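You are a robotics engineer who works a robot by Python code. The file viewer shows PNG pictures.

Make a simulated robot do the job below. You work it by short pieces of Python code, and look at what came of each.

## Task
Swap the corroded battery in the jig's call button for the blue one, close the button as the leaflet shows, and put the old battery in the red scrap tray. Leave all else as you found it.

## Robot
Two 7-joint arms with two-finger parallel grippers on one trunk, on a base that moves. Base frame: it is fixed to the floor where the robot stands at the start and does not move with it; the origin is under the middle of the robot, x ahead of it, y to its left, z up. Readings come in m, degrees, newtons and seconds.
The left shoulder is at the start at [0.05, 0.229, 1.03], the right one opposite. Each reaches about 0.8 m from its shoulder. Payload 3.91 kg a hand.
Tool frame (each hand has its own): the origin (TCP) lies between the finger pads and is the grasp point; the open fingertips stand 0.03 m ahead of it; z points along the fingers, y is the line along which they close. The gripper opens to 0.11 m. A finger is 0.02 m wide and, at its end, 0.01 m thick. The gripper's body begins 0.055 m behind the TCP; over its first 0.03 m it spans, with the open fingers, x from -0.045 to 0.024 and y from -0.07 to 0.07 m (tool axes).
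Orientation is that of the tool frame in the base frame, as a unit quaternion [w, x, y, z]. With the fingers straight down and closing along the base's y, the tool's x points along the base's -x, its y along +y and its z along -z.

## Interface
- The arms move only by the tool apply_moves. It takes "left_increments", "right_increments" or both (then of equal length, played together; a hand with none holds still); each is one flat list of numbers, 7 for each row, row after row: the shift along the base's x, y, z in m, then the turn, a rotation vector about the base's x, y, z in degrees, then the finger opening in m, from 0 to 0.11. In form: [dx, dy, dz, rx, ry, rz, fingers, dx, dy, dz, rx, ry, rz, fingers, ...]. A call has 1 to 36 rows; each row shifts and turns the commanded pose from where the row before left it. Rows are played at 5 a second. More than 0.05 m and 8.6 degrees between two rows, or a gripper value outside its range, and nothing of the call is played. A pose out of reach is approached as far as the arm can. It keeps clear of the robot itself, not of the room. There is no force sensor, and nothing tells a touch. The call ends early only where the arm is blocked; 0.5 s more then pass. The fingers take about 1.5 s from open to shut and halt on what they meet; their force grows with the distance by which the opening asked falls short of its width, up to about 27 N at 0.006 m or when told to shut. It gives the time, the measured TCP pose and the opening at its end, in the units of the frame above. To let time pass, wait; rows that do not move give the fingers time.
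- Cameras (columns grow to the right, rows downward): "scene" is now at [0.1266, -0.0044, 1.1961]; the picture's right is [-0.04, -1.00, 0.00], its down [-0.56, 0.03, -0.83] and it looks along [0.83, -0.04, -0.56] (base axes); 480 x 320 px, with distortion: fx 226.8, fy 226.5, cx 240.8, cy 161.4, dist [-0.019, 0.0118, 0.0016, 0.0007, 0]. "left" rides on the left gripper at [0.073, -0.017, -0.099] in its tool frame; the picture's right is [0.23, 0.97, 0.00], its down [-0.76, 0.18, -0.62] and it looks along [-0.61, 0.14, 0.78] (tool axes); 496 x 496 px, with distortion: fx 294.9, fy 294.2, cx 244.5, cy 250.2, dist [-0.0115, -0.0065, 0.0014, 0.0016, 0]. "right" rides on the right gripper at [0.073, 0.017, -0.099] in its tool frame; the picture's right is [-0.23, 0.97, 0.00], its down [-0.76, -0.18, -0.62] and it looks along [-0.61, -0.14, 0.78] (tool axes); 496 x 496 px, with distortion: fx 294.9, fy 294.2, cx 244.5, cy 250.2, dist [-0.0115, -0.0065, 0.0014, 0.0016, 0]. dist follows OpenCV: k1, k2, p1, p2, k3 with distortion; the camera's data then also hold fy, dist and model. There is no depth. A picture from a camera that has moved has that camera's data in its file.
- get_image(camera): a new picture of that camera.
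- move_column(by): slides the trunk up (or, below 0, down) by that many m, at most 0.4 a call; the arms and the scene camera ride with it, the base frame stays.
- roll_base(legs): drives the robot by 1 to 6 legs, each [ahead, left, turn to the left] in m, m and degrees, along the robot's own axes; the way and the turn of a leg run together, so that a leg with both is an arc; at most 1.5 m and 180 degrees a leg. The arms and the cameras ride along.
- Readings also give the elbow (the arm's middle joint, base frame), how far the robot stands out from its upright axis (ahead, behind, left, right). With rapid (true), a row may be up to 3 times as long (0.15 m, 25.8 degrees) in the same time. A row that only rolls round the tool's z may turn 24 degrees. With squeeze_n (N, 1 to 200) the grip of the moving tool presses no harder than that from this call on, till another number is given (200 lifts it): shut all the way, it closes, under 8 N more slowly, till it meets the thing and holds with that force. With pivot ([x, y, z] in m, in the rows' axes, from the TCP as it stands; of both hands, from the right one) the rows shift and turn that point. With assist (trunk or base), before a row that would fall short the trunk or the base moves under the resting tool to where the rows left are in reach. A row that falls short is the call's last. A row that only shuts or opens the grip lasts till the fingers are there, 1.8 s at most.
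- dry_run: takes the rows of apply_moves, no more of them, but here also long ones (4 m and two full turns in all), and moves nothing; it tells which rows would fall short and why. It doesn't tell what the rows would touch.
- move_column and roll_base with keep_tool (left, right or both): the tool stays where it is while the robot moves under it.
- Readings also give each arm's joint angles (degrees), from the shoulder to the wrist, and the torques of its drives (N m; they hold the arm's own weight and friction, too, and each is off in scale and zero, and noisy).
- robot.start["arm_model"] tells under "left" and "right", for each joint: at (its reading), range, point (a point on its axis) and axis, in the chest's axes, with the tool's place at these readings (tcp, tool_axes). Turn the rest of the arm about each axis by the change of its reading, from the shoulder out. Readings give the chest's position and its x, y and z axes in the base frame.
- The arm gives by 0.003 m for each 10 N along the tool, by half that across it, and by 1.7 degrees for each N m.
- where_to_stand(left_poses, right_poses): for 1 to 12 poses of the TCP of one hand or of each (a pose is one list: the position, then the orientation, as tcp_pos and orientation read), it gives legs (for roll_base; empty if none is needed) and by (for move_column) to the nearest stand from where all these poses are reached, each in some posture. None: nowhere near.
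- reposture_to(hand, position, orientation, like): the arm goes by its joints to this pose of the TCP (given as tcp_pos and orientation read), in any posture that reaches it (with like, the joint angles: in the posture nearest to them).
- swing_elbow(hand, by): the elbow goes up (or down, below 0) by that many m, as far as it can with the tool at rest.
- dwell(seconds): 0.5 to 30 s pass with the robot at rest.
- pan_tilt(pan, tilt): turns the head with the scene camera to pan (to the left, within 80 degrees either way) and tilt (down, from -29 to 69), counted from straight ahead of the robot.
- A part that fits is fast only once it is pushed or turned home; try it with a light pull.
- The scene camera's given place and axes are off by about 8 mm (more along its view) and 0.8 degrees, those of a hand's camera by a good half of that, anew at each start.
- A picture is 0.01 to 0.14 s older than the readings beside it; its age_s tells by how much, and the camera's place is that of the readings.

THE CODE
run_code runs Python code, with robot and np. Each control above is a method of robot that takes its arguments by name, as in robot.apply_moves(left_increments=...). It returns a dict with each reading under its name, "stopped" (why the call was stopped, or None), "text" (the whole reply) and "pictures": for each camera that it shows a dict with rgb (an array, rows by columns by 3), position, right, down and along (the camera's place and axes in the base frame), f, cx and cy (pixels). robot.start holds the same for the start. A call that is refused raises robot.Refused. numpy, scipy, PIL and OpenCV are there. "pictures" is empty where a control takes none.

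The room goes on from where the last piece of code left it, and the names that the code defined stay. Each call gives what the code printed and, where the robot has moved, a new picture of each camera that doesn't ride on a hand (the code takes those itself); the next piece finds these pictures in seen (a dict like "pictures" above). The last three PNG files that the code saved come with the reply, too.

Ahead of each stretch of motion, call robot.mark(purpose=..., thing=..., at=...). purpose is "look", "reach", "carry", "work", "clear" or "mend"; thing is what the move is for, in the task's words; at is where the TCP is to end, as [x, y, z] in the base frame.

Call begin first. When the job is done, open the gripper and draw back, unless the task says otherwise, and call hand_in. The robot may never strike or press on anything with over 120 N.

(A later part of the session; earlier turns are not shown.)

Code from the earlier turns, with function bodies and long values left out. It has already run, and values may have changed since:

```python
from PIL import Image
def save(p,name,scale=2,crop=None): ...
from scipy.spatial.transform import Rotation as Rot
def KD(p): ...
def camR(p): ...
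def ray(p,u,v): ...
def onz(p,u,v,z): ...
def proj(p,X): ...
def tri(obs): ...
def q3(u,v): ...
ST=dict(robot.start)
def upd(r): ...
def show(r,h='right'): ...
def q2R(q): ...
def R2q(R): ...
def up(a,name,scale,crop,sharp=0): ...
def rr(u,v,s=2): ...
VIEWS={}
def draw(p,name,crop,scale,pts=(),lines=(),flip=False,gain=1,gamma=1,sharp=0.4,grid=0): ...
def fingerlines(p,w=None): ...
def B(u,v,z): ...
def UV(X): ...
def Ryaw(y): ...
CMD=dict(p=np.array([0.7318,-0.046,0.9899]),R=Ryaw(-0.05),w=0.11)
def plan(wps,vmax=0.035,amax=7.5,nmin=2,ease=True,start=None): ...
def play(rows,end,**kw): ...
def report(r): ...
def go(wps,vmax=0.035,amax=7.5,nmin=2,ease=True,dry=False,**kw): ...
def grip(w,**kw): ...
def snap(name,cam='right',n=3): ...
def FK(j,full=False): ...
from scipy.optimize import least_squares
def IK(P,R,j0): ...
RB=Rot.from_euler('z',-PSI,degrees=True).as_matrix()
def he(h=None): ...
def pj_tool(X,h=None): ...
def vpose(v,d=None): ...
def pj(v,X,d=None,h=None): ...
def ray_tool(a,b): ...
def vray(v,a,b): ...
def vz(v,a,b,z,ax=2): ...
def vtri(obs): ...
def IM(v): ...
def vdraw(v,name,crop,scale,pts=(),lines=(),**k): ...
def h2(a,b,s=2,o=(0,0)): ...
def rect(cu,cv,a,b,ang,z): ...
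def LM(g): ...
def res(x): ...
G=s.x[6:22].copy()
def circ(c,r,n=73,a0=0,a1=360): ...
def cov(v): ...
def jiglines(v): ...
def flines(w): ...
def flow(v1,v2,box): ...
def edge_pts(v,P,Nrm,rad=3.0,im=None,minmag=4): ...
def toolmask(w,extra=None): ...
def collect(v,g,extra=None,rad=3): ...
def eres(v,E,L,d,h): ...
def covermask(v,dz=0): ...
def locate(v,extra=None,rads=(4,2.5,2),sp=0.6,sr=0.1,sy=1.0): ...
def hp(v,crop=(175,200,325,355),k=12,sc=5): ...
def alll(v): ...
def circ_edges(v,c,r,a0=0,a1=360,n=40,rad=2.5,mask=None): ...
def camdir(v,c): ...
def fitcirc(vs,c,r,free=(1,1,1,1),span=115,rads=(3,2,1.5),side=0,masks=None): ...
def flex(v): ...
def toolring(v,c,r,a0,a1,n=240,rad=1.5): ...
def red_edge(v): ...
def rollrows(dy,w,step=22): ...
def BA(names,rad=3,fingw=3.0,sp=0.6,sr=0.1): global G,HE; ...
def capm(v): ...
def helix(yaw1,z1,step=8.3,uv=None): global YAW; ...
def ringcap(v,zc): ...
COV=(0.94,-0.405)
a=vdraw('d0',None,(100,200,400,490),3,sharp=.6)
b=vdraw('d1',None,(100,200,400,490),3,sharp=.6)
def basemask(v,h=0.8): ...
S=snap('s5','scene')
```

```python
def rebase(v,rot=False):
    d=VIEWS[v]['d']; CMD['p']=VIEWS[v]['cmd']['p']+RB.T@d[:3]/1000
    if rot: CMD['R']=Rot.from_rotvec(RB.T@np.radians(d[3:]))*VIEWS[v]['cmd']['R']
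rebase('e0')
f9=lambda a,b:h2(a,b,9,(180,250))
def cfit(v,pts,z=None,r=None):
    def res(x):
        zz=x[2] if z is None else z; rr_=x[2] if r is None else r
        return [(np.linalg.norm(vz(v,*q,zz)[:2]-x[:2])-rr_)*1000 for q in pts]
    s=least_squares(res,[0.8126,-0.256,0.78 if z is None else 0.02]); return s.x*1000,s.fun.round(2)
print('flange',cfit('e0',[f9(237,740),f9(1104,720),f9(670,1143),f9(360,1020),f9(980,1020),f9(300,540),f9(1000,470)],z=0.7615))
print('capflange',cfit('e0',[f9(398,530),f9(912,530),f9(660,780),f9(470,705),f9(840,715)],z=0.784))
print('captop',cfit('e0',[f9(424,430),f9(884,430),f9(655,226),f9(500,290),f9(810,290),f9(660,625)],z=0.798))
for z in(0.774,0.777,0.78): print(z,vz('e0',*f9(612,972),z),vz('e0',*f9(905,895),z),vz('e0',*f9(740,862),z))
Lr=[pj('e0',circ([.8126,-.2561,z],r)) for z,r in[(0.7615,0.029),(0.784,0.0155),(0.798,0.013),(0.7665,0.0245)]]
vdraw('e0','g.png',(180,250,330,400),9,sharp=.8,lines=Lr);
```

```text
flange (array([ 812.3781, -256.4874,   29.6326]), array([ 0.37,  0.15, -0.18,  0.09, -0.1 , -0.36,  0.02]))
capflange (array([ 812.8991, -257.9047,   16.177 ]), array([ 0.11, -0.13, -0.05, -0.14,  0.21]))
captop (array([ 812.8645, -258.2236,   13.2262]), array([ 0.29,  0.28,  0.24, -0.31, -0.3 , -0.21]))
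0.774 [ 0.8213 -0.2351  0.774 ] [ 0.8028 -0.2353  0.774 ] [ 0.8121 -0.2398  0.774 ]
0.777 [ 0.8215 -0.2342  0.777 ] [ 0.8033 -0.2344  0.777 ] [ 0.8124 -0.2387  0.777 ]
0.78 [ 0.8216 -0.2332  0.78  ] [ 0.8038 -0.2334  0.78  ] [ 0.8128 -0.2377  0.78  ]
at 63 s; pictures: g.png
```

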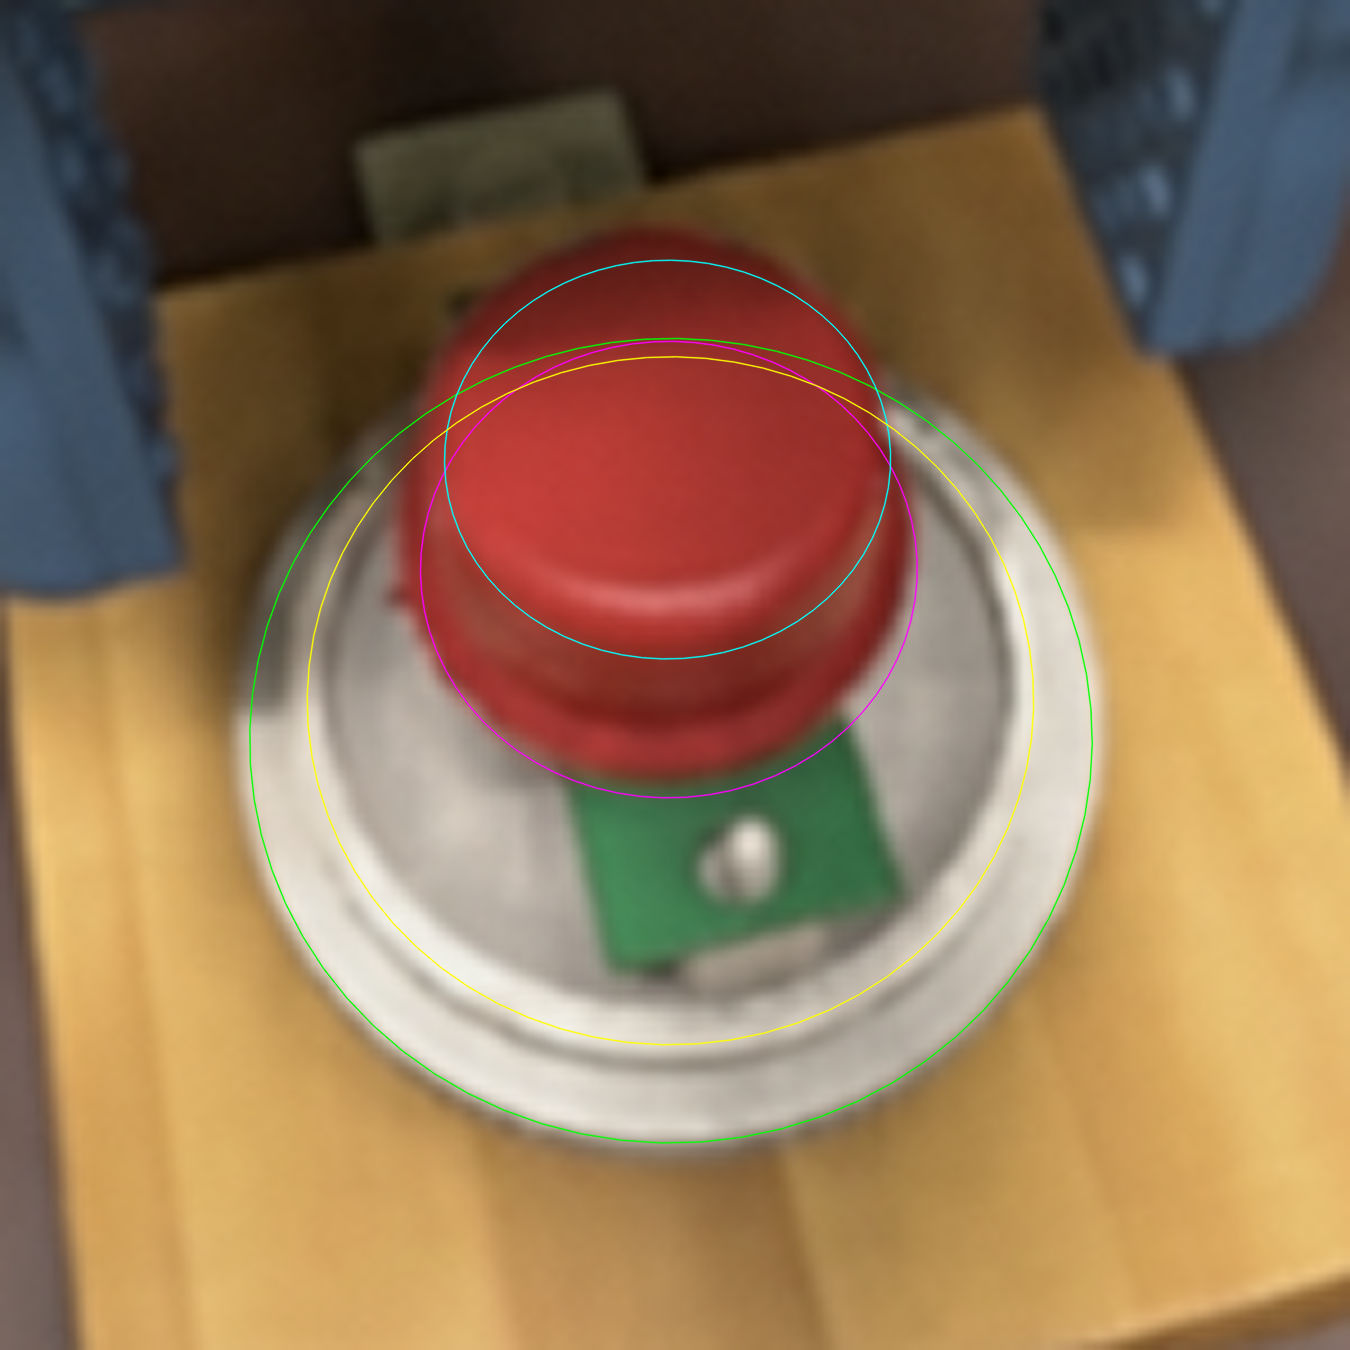

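```python
robot.mark(purpose='reach',thing='red cap',at=B(0.8129,-0.2567,0.8205).tolist())
r=go([(B(0.8129,-0.2567,0.8205),None,0.038)],vmax=0.008)
snap('e1'); locate('e1',basemask('e1'),rads=(5,3,2))
def redfit(vs,c,r,side,span,free=(1,1,1,1)):
    return fitcirc(vs,c,r,free,span=span,side=side,rads=(3,2,1.5))
top,e=redfit(['e0','e1','a0','a1','a2'][:2],[0.8129,-0.2567,0.7995],0.013,180,85); print(top*1000,e)
fl_,e=redfit(['e0','e1'],[0.8129,-0.2567,0.786],0.016,0,85); print(fl_*1000,e)
vdraw('e1','g.png',(170,220,340,390),8,sharp=.8,lines=[pj('e1',circ(top[:3],top[3])),pj('e1',circ(fl_[:3],fl_[3]))]+flines(0.038));
```

```text
t 64.9 stop None cmd [ 0.8129 -0.2567  0.8205] err mm [ 0.   0.8 -0.9] deg [-0.09 -0.07 -0.13] w 0.0376
   j [-38.1, 126.6, 35.2, 104.5, -64.5, 75.4, -56.4] tq [10.41, 5.47, 5.35, -2.51, 0.06, -0.01, 0.06] elbow [ 0.56  -0.403  1.076]
e1 d [-1.1  -0.28 -1.25 -0.06  0.01  0.1 ] 79 0.11
[ 813.206  -257.0591  800.9603   12.5296] 0.16944251722182982
[ 813.6297 -255.6659  788.3258   15.5234] 0.21208428113271924
at 65 s; pictures: scene, g.png
```

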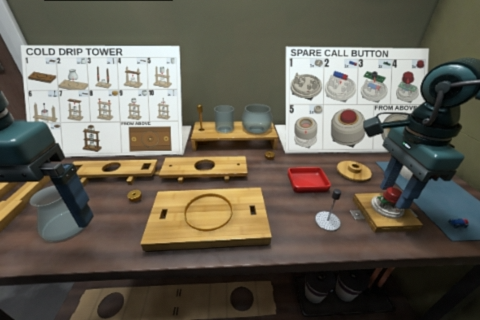

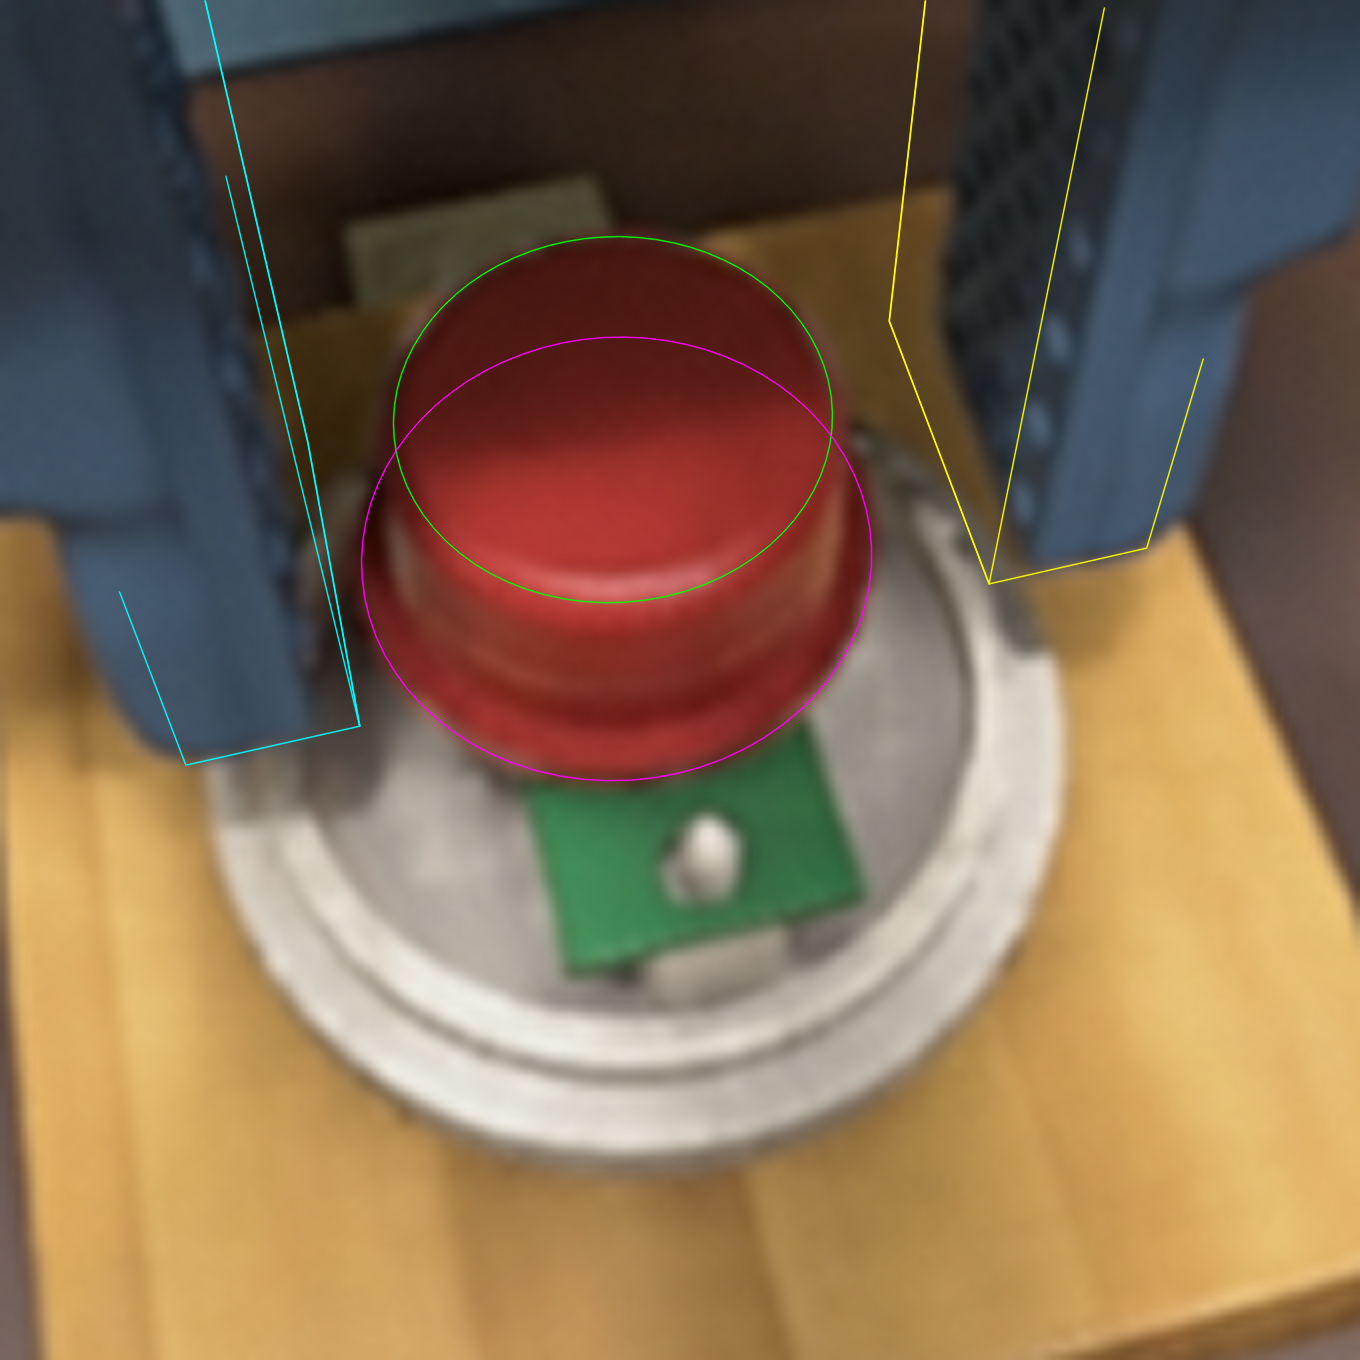

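```python
snap('e1b'); locate('e1b',basemask('e1b'),rads=(5,3,2))
a=vdraw('e1b',None,(150,220,360,350),8,sharp=.8,lines=flines(0.038)); b=vdraw('e0',None,(150,220,360,350),8,sharp=.8,lines=flines(0.05))
Image.fromarray(np.vstack([a,b])).save('f.png')
print(np.abs(IM('e1')-IM('e1b')).mean())
```

```text
e1b d [-1.1  -0.28 -1.25 -0.06  0.01  0.1 ] 79 0.11
3.6500816
at 65 s; pictures: none, as the robot has not moved
```

View /workdir/runs/start0/f.png

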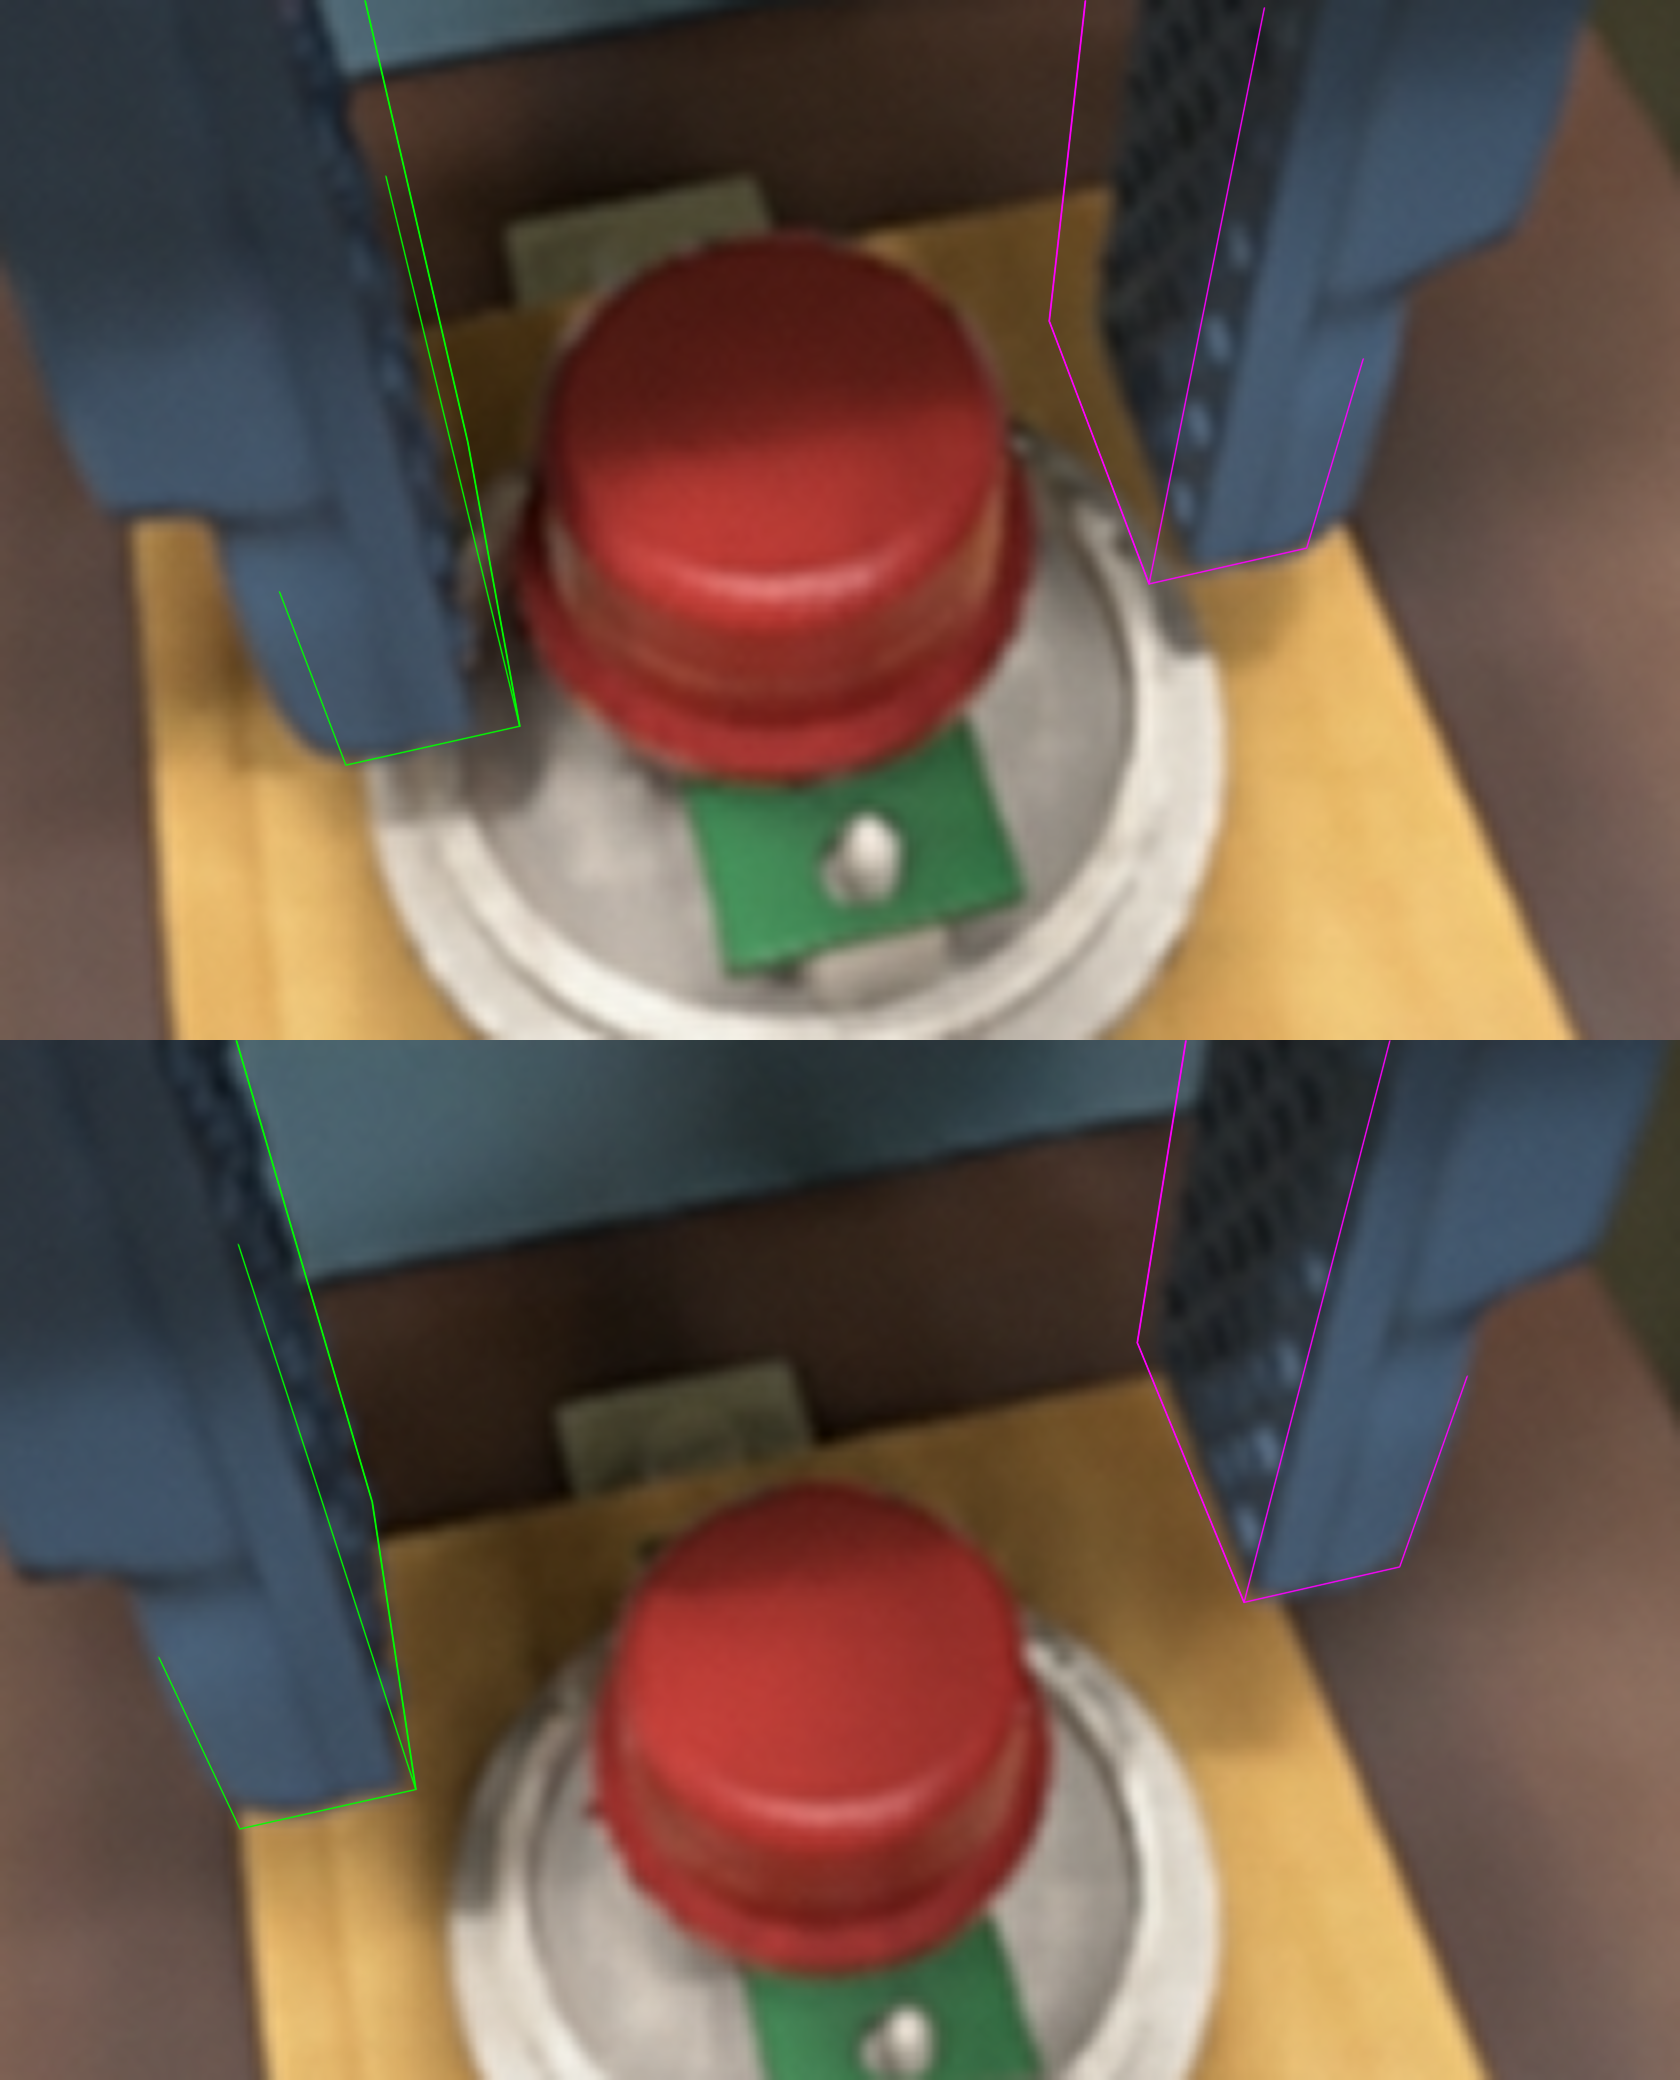

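```python
rebase('e1')
p1=B(0.8131,-0.2567,0.8205)
r=play([[*(p1-CMD['p']),0,0,0,0.034],[0,0,0,0,0,0,0]],dict(p=p1,w=0.0),squeeze_n=14)
snap('e2'); locate('e2',basemask('e2'),rads=(5,3,2))
robot.mark(purpose='carry',thing='red cap, to the mat',at=B(0.875,-0.375,0.776).tolist())
r=go([(B(0.8131,-0.2567,0.8325),None,None)],vmax=0.004)
snap('e3'); locate('e3',basemask('e3',0.815),rads=(5,3,2))
ims=[vdraw(v,None,(170,220,340,390),5.5,sharp=0.6) for v in ('e2','e3')]
Image.fromarray(np.hstack(ims)).save('f.png')
S=snap('s6','scene'); draw(S,'s.png',(360,165,440,235),12);
```

```text
t 66.0 stop None cmd [ 0.8131 -0.2567  0.8205] err mm [0.9 1.2 2.5] deg [-0.09 -0.07 -0.13] w 0.0263
   j [-38.0, 126.8, 35.4, 104.1, -64.1, 75.7, -56.7] tq [10.58, 5.39, 5.36, -3.03, 0.01, 0.01, 0.0] elbow [ 0.557 -0.399  1.08 ]
e2 d [-0.13  0.38  1.05 -0.04 -0.03  0.11] 80 0.09
t 67.3 stop None cmd [ 0.8131 -0.2567  0.8325] err mm [-1.3  0.8  0.8] deg [-0.09 -0.07 -0.13] w 0.0263
   j [-36.8, 126.9, 35.7, 103.8, -63.3, 77.1, -56.9] tq [11.18, 5.42, 5.39, -2.61, 0.03, 0.04, 0.05] elbow [ 0.556 -0.401  1.081]
e3 d [-0.82  0.29 -0.22 -0.03  0.01  0.1 ] 83 0.09
at 67 s; pictures: scene, f.png, s.png
```

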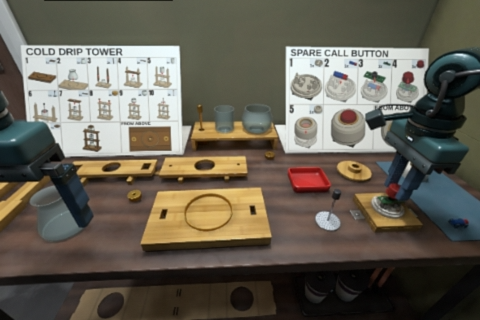

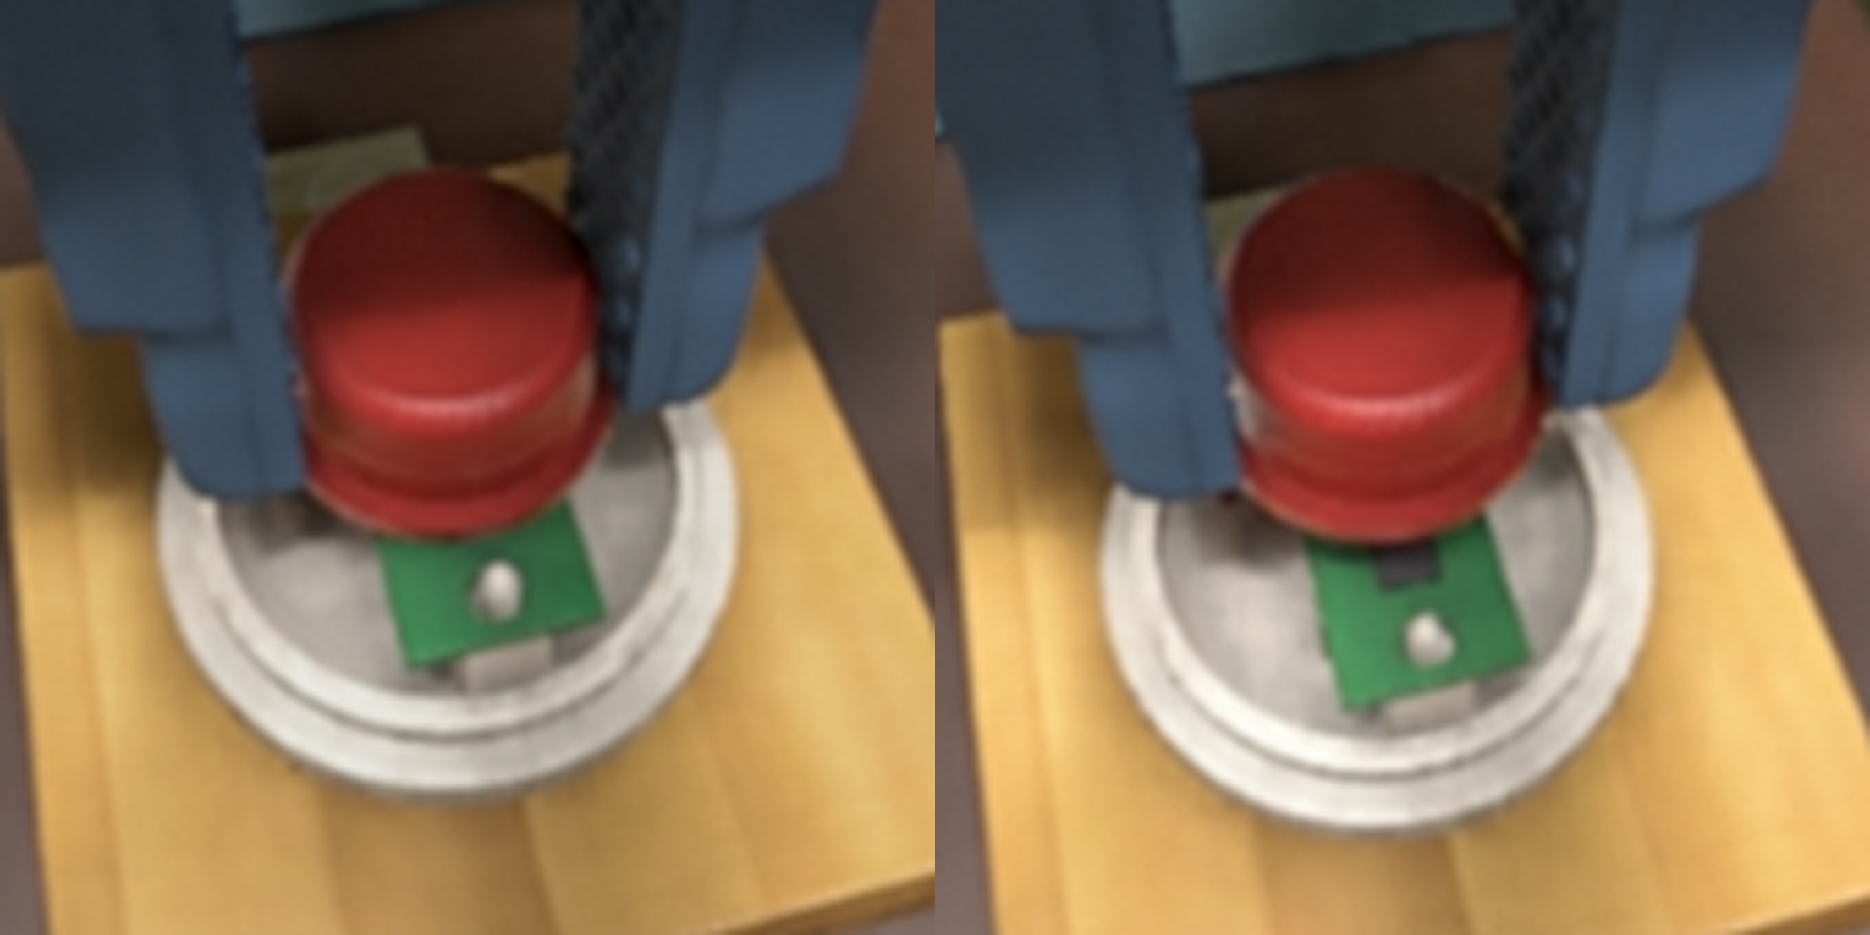

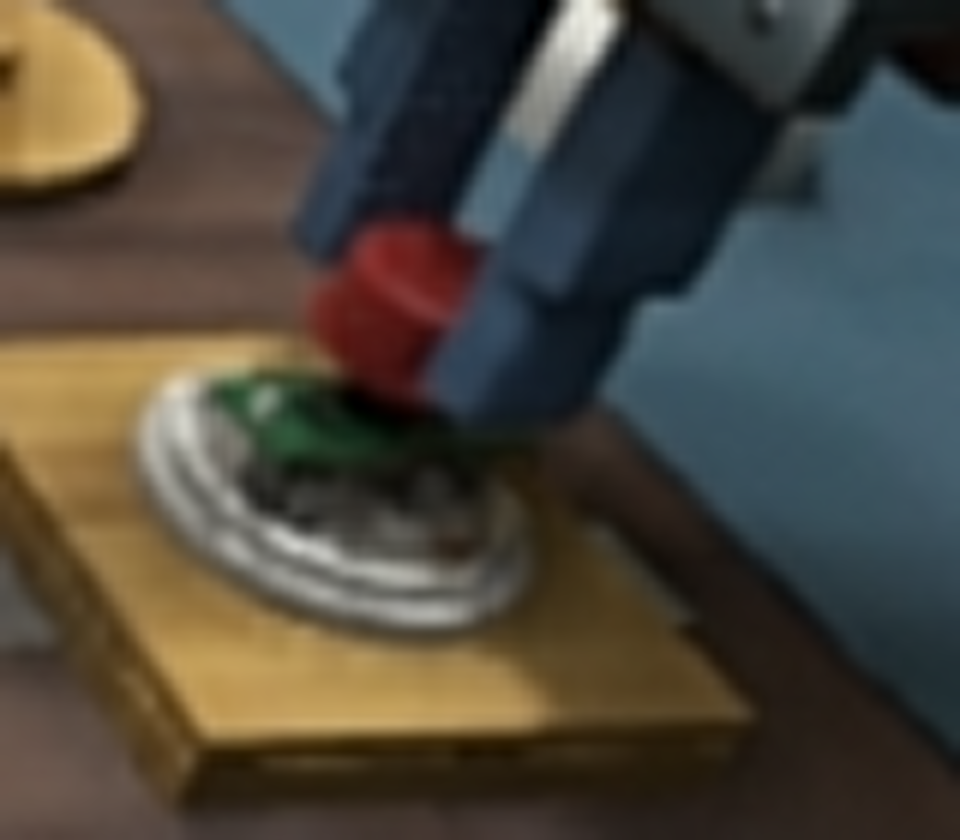

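```python
vdraw('a0','f.png',(330,380,440,496),8,gamma=.6);
for uv in [(716,812),(760,900),(800,985)]: print('skirting foot',vz('a0',*h2(*uv),0.0))
print(vz('a2',*h2(778,612),0),vz('a2',*h2(990,560),0))
def pred(P,R=None,j=None,n=8):
    j=np.array(ST['right_joint angles']) if j is None else j; a,b=FK(j)
    for f in np.linspace(0,1,n+1)[1:]: j,e=IK(a+f*(B(*P)-a),Ryaw(-90) if R is None else R,j)
    return j.round(0),round(e,1),UV(FK(j,True)[2][3]).round(3)
for P in[(0.865,-0.372,0.777),(0.825,-0.42,0.775),(0.778,-0.387,0.773),(0.94,-0.405,0.78)]: print(P,pred(P))
print(ST['stands out'],UV(ST['right_elbow']),UV([*ST['robot x, y, heading'][:2],0]))
```

```text
skirting foot [ 0.7376 -0.5309  0.    ]
skirting foot [ 0.6098 -0.5421  0.    ]
skirting foot [ 0.5025 -0.5484 -0.    ]
[ 0.2662 -0.5436  0.    ] [-0.1766 -0.543  -0.    ]
(0.865, -0.372, 0.777) (array([-49., 124.,  34.,  82., -65.,  74., -79.]), np.float64(0.0), array([ 0.576, -0.411,  1.04 ]))
(0.825, -0.42, 0.775) (array([-42., 115.,  29.,  85., -70.,  77., -83.]), np.float64(0.0), array([ 0.531, -0.438,  1.025]))
(0.778, -0.387, 0.773) (array([-30., 106.,  25., 101., -78.,  81., -73.]), np.float64(0.0), array([ 0.488, -0.456,  1.005]))
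(0.94, -0.405, 0.78) (array([-63., 139.,  32.,  50., -48.,  76., -97.]), np.float64(0.0), array([ 0.649, -0.355,  1.028]))
[0.493, 0.295, 0.559, 0.544] [ 0.5559 -0.4008  1.0808] [0.3746 0.0694 0.    ]
at 67 s; pictures: f.png
```

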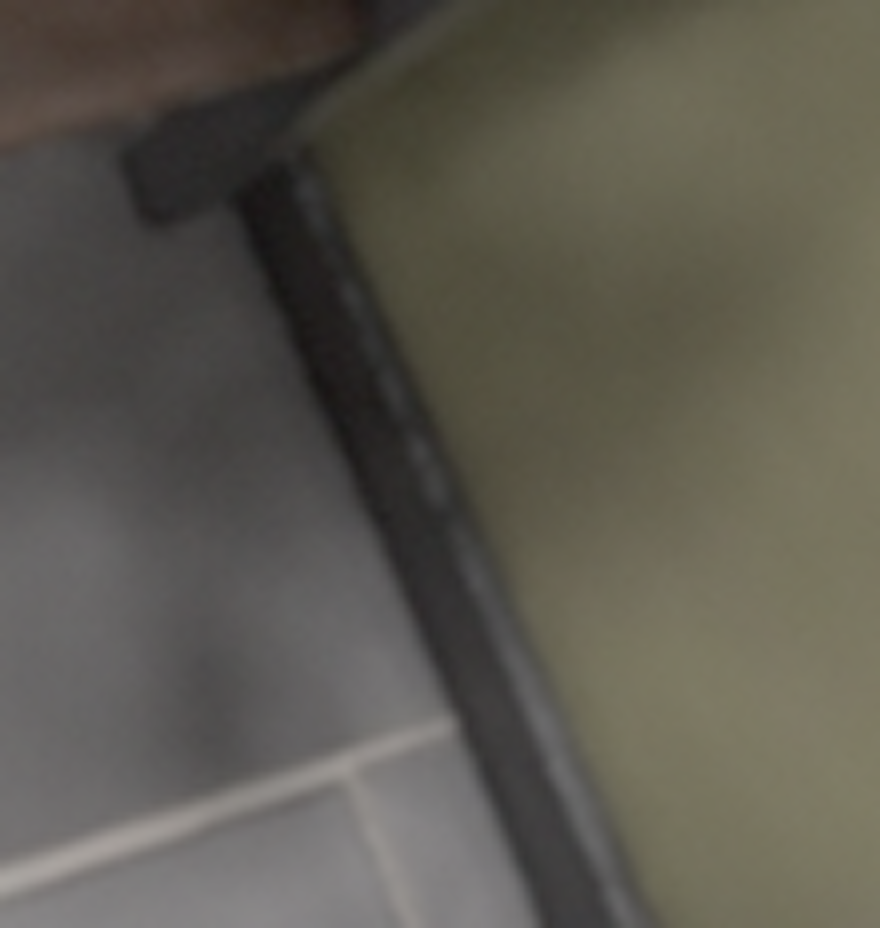

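```python
CAP=(0.865,-0.372)
robot.mark(purpose='carry',thing='red cap, to the mat',at=B(*CAP,0.776).tolist())
r=go([(B(0.8131,-0.2567,0.845),None,None),(B(0.845,-0.33,0.84),None,None),(B(*CAP,0.80),None,None),(B(*CAP,0.780),None,None)],vmax=0.022)
snap('f0')
r=go([(B(*CAP,0.7755),None,None)],vmax=0.003); snap('f1')
print(flow('e3','f0',(225,255,275,315)),flow('f0','f1',(225,255,275,315)))
for v in('f0','f1'): locate(v,[],rads=(6,3,2))
ims=[vdraw(v,None,(0,150,496,496),2,sharp=0.6,lines=alll(v)[4:6]) for v in ('f0','f1')]
Image.fromarray(np.hstack(ims)).save('f.png')
```

```text
t 69.6 stop None cmd [ 0.865 -0.372  0.78 ] err mm [-0.1  1.3 -1. ] deg [-0.09 -0.07 -0.13] w 0.0263
   j [-48.5, 124.5, 33.3, 81.5, -64.4, 74.4, -78.7] tq [11.87, 6.07, 5.53, -3.0, 0.1, -0.03, -0.03] elbow [ 0.577 -0.411  1.041]
t 70.3 stop None cmd [ 0.865  -0.372   0.7755] err mm [0.3 0.2 2.3] deg [-0.09 -0.07 -0.13] w 0.0263
   j [-48.9, 124.6, 33.3, 81.2, -64.2, 74.2, -79.0] tq [10.07, 5.49, 4.8, -2.94, -0.01, -0.49, -0.04] elbow [ 0.578 -0.409  1.039]
(array([ 6.81, -9.06]), 0.724) (array([ 0.12, -0.16]), 0.996)
f0 d [-0.83  0.76 -0.68  0.04  0.05  0.46] 50 0.35
f1 d [-1.07 -0.27  0.66 -0.08  0.15  0.22] 47 0.2
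at 70 s; pictures: scene, f.png
```

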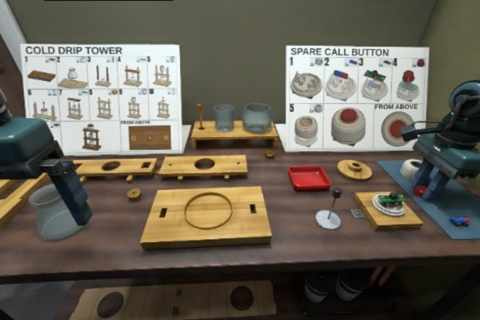

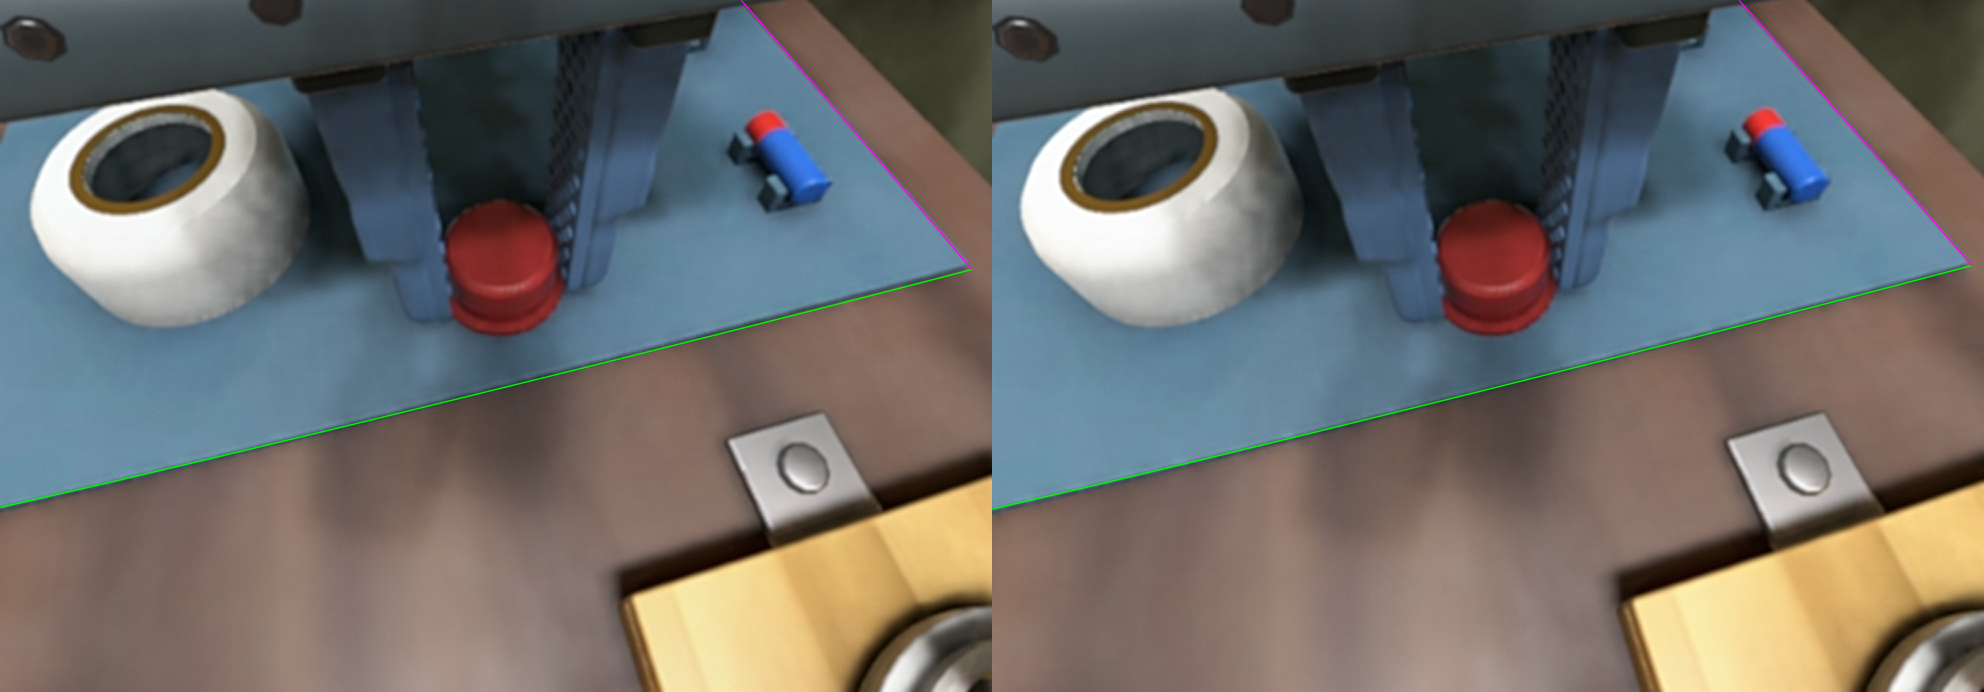

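```python
robot.mark(purpose='clear',thing='red cap',at=B(*CAP,0.81).tolist())
r=grip(0.038); snap('f2')
robot.mark(purpose='reach',thing='green board',at=B(0.8126,-0.2565,0.835).tolist())
r=go([(B(*CAP,0.805),None,None),(B(0.85,-0.335,0.835),None,None),(B(0.8126,-0.2565,0.835),None,None)],vmax=0.025)
snap('g0'); locate('g0',basemask('g0',0.79),rads=(5,3,2))
vdraw('g0','g.png',(180,250,330,400),9,sharp=.8,gamma=.8);
S=snap('s7','scene'); draw(S,'s.png',(360,155,480,245),10);
```

```text
t 70.9 stop None cmd [ 0.865  -0.372   0.7755] err mm [0.8 1.1 0. ] deg [-0.09 -0.07 -0.13] w 0.0382
   j [-49.0, 124.6, 33.2, 81.3, -64.3, 74.0, -78.9] tq [12.38, 5.45, 5.21, -2.7, 0.01, 0.01, 0.02] elbow [ 0.576 -0.41   1.039]
t 73.1 stop None cmd [ 0.8126 -0.2565  0.835 ] err mm [0.2 0.7 1.9] deg [-0.09 -0.07 -0.13] w 0.0382
   j [-35.8, 127.5, 35.3, 103.4, -62.3, 77.5, -57.3] tq [10.87, 4.74, 5.29, -3.27, 0.06, 0.07, -0.03] elbow [ 0.555 -0.402  1.083]
g0 d [-0.29  0.88  1.42 -0.04 -0.03  0.05] 88 0.09
at 73 s; pictures: scene, g.png, s.png
```

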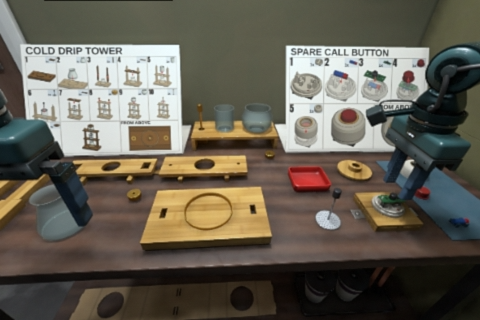

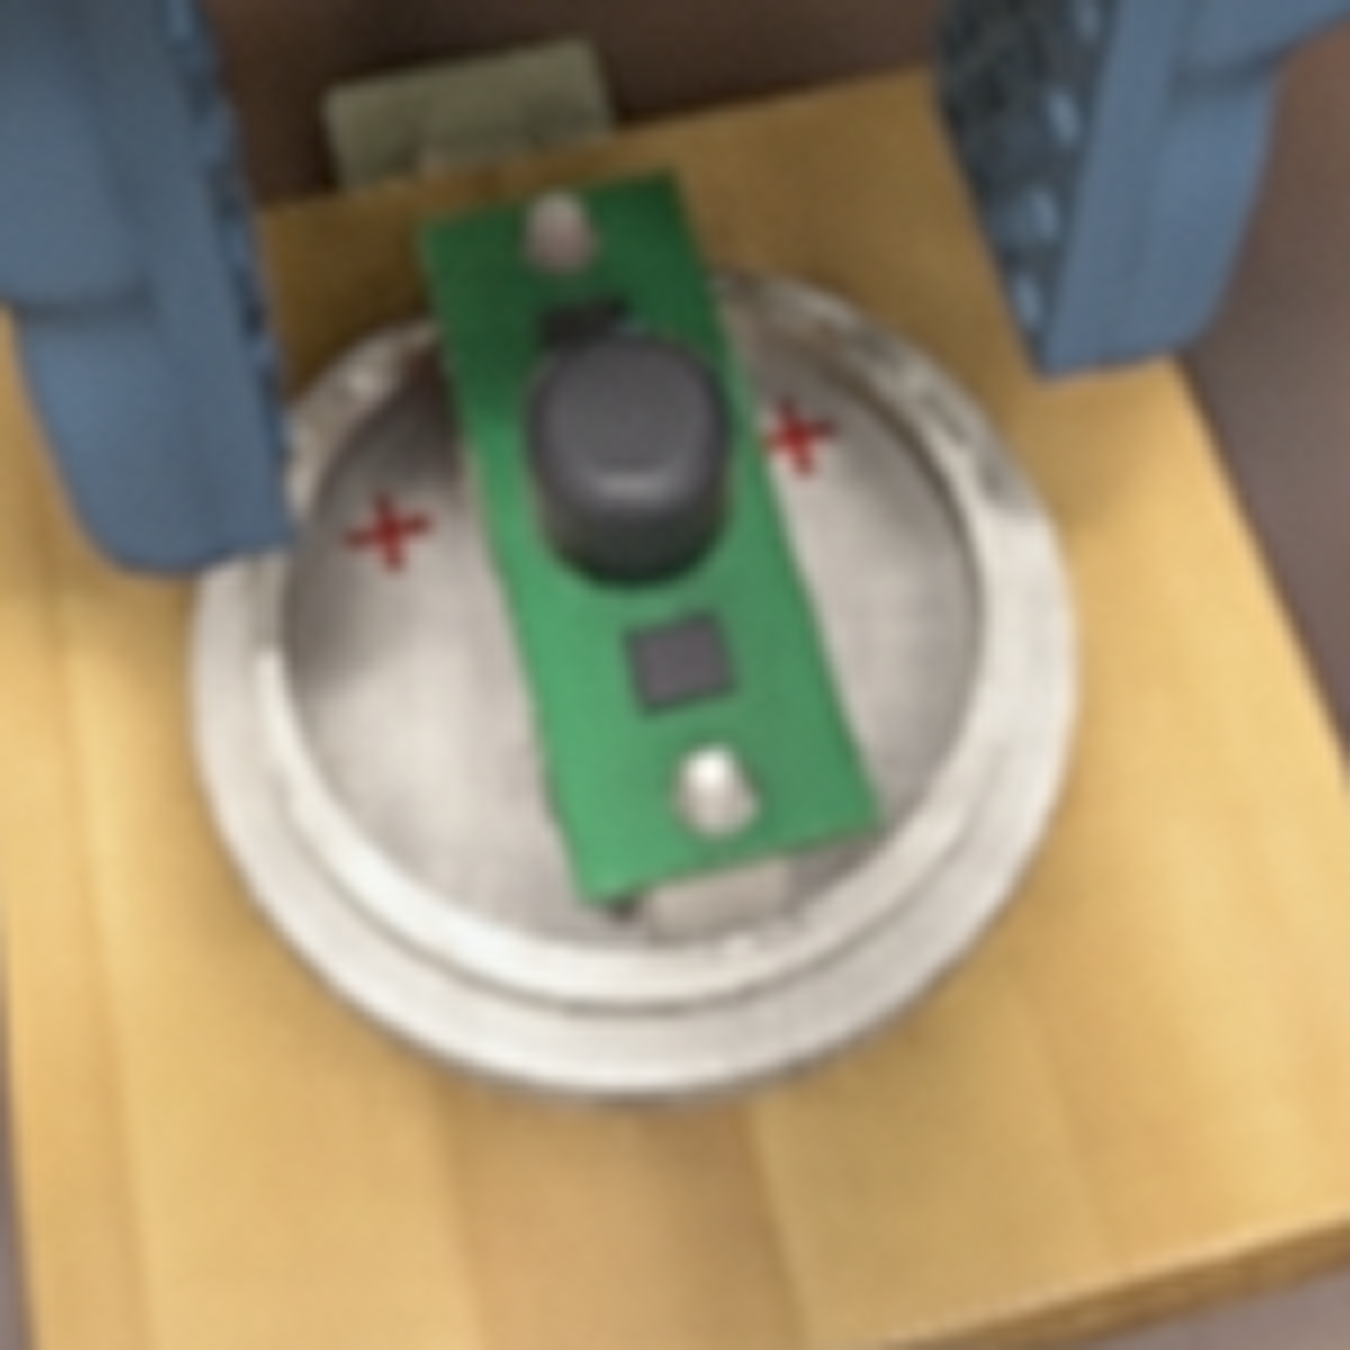

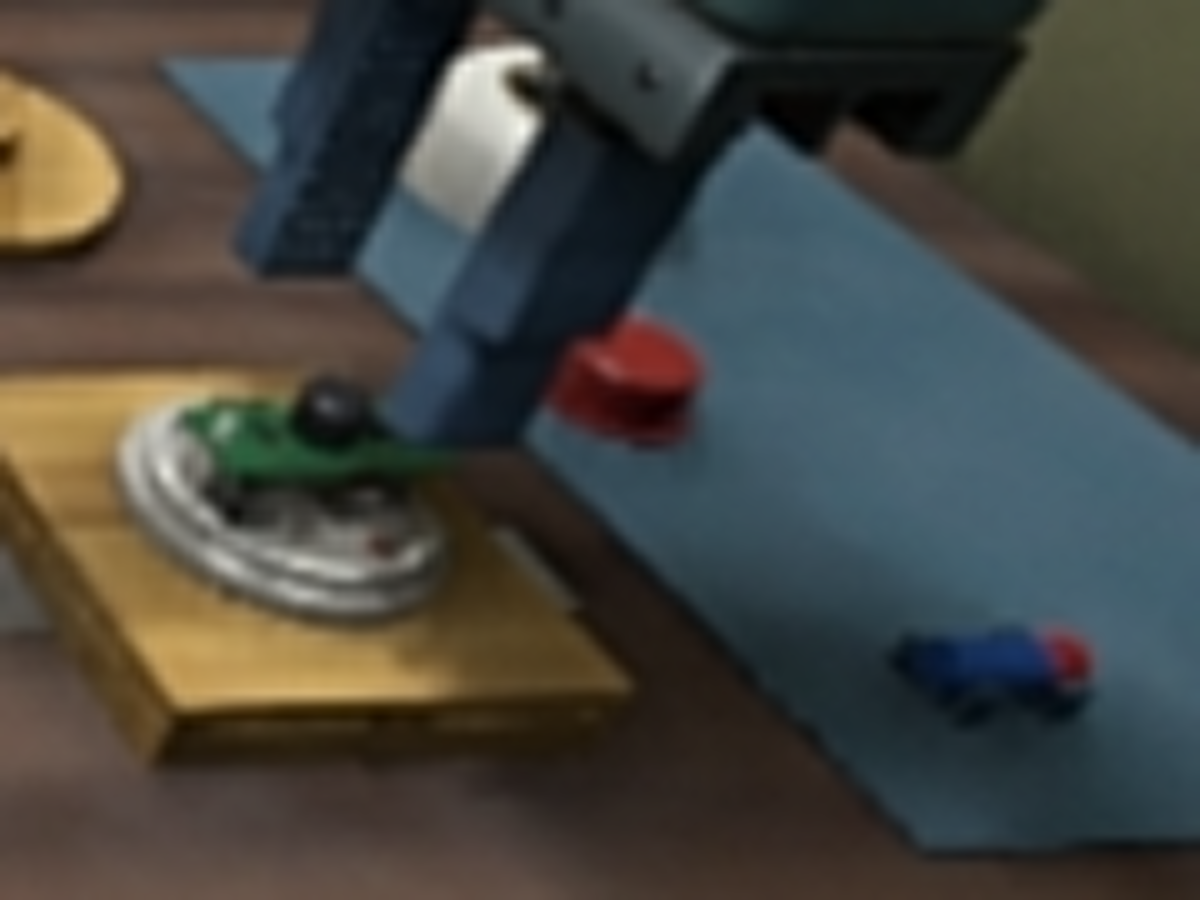

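```python
pts=[(418,232),(675,170),(885,820),(588,905)]
for z in(0.776,0.779,0.782):
    P=np.array([vz('g0',*f9(*q),z) for q in pts])*1000; print(z,P[:,:2].round(1).tolist(),P.mean(0).round(1),np.linalg.norm(np.roll(P,-1,0)-P,axis=1).round(1))
for z in(0.786,0.789,0.792): print('knob',z,cfit('g0',[f9(528,425),f9(730,420),f9(628,333),f9(560,360),f9(700,355)],z=z))
print('knob foot',cfit('g0',[f9(632,590),f9(570,565),f9(700,555),f9(540,510),f9(727,500)],z=0.779))
for z in(0.781,0.784): print('pins',vz('g0',*f9(712,768),z),vz('g0',*f9(556,210),z))
print('flange',cfit('g0',[f9(192,690),f9(1076,660),f9(640,1090),f9(330,980),f9(960,950)],z=0.7615))
print('plus',vz('g0',*f9(390,533),0.7615),vz('g0',*f9(797,438),0.7615))
# scene rays corrected on the jig
Sv=VIEWS['s7']
def sray(u,v):
    o,d=ray(Sv,u,v); return UV(o),UV(d)
L=LM(G); s10=lambda a,b:h2(a,b,10,(360,155))
for k,q in dict(jFL=(178,714),jFR=(634,690),mFL=(918,852),mBL=(160,60)).items(): print(k,proj(Sv,B(*L[k]))[0]-s10(*q))
```

```text
0.776 [[821.3, -283.0], [802.9, -283.7], [802.1, -235.4], [820.4, -234.8]] [ 811.7 -259.2  776. ] [18.5 48.2 18.2 48.2]
0.779 [[821.5, -281.0], [803.4, -281.7], [802.6, -234.4], [820.5, -233.8]] [ 812.  -257.7  779. ] [18.1 47.3 17.9 47.3]
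0.782 [[821.6, -279.1], [803.8, -279.7], [803.1, -233.4], [820.7, -232.7]] [ 812.3 -256.2  782. ] [17.8 46.3 17.5 46.4]
knob 0.786 (array([ 811.6867, -259.7722,    6.1978]), array([ 0.06, -0.07, -0.02, -0.08,  0.1 ]))
knob 0.789 (array([ 812.0231, -258.1566,    6.0693]), array([ 0.06, -0.07, -0.02, -0.08,  0.1 ]))
knob 0.792 (array([ 812.3596, -256.5409,    5.9407]), array([ 0.06, -0.07, -0.02, -0.08,  0.1 ]))
knob foot (array([ 812.1067, -257.9123,    5.8514]), array([ 0.19, -0.05, -0.23, -0.03,  0.11]))
pins [ 0.8118 -0.2391  0.781 ] [ 0.8122 -0.2792  0.781 ]
pins [ 0.8121 -0.238   0.784 ] [ 0.8125 -0.2772  0.784 ]
flange (array([ 812.5315, -257.1081,   29.8857]), array([-0.03,  0.04,  0.02,  0.04, -0.07]))
plus [ 0.8272 -0.2684  0.7615] [ 0.7977 -0.2687  0.7615]
jFL [5.2554 5.2913]
jFR [5.9462 5.571 ]
mFL [7.2389 4.8579]
mBL [3.682 4.161]
at 73 s; pictures: none, as the robot has not moved
```

```python
robot.mark(purpose='reach',thing='green board, by its knob',at=B(0.8123,-0.2572,0.8128).tolist())
CMD['p']=CMD['p']+B(-0.0005,0.0005,0.0003)
r=go([(B(0.8123,-0.2572,0.8130),None,0.024)],vmax=0.008)
snap('g1'); locate('g1',basemask('g1',0.79),rads=(5,3,2))
def boardlines(v,c,ang,z,a=0.00885,b=0.0235):
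    P=rect(c[0],c[1],a,b,ang,z); return [pj(v,np.r_[P,P[:1]])]
vdraw('g1','g.png',(170,220,340,390),8,sharp=.8,gamma=.8,lines=boardlines('g1',(0.8121,-0.2571),1.3,0.7805)+[pj('g1',circ([0.8123,-0.2571,0.791],0.006))]);
```

```text
t 74.2 stop None cmd [ 0.8123 -0.2572  0.813 ] err mm [0.9 0.5 0.5] deg [-0.16  0.01 -0.06] w 0.0244
   j [-37.9, 127.2, 34.0, 104.5, -64.1, 74.4, -56.8] tq [10.63, 4.77, 5.02, -2.52, -0.05, -0.06, 0.06] elbow [ 0.56  -0.4    1.075]
g1 d [-0.18  0.15  0.5  -0.06 -0.03  0.1 ] 84 0.09
at 74 s; pictures: scene, g.png
```

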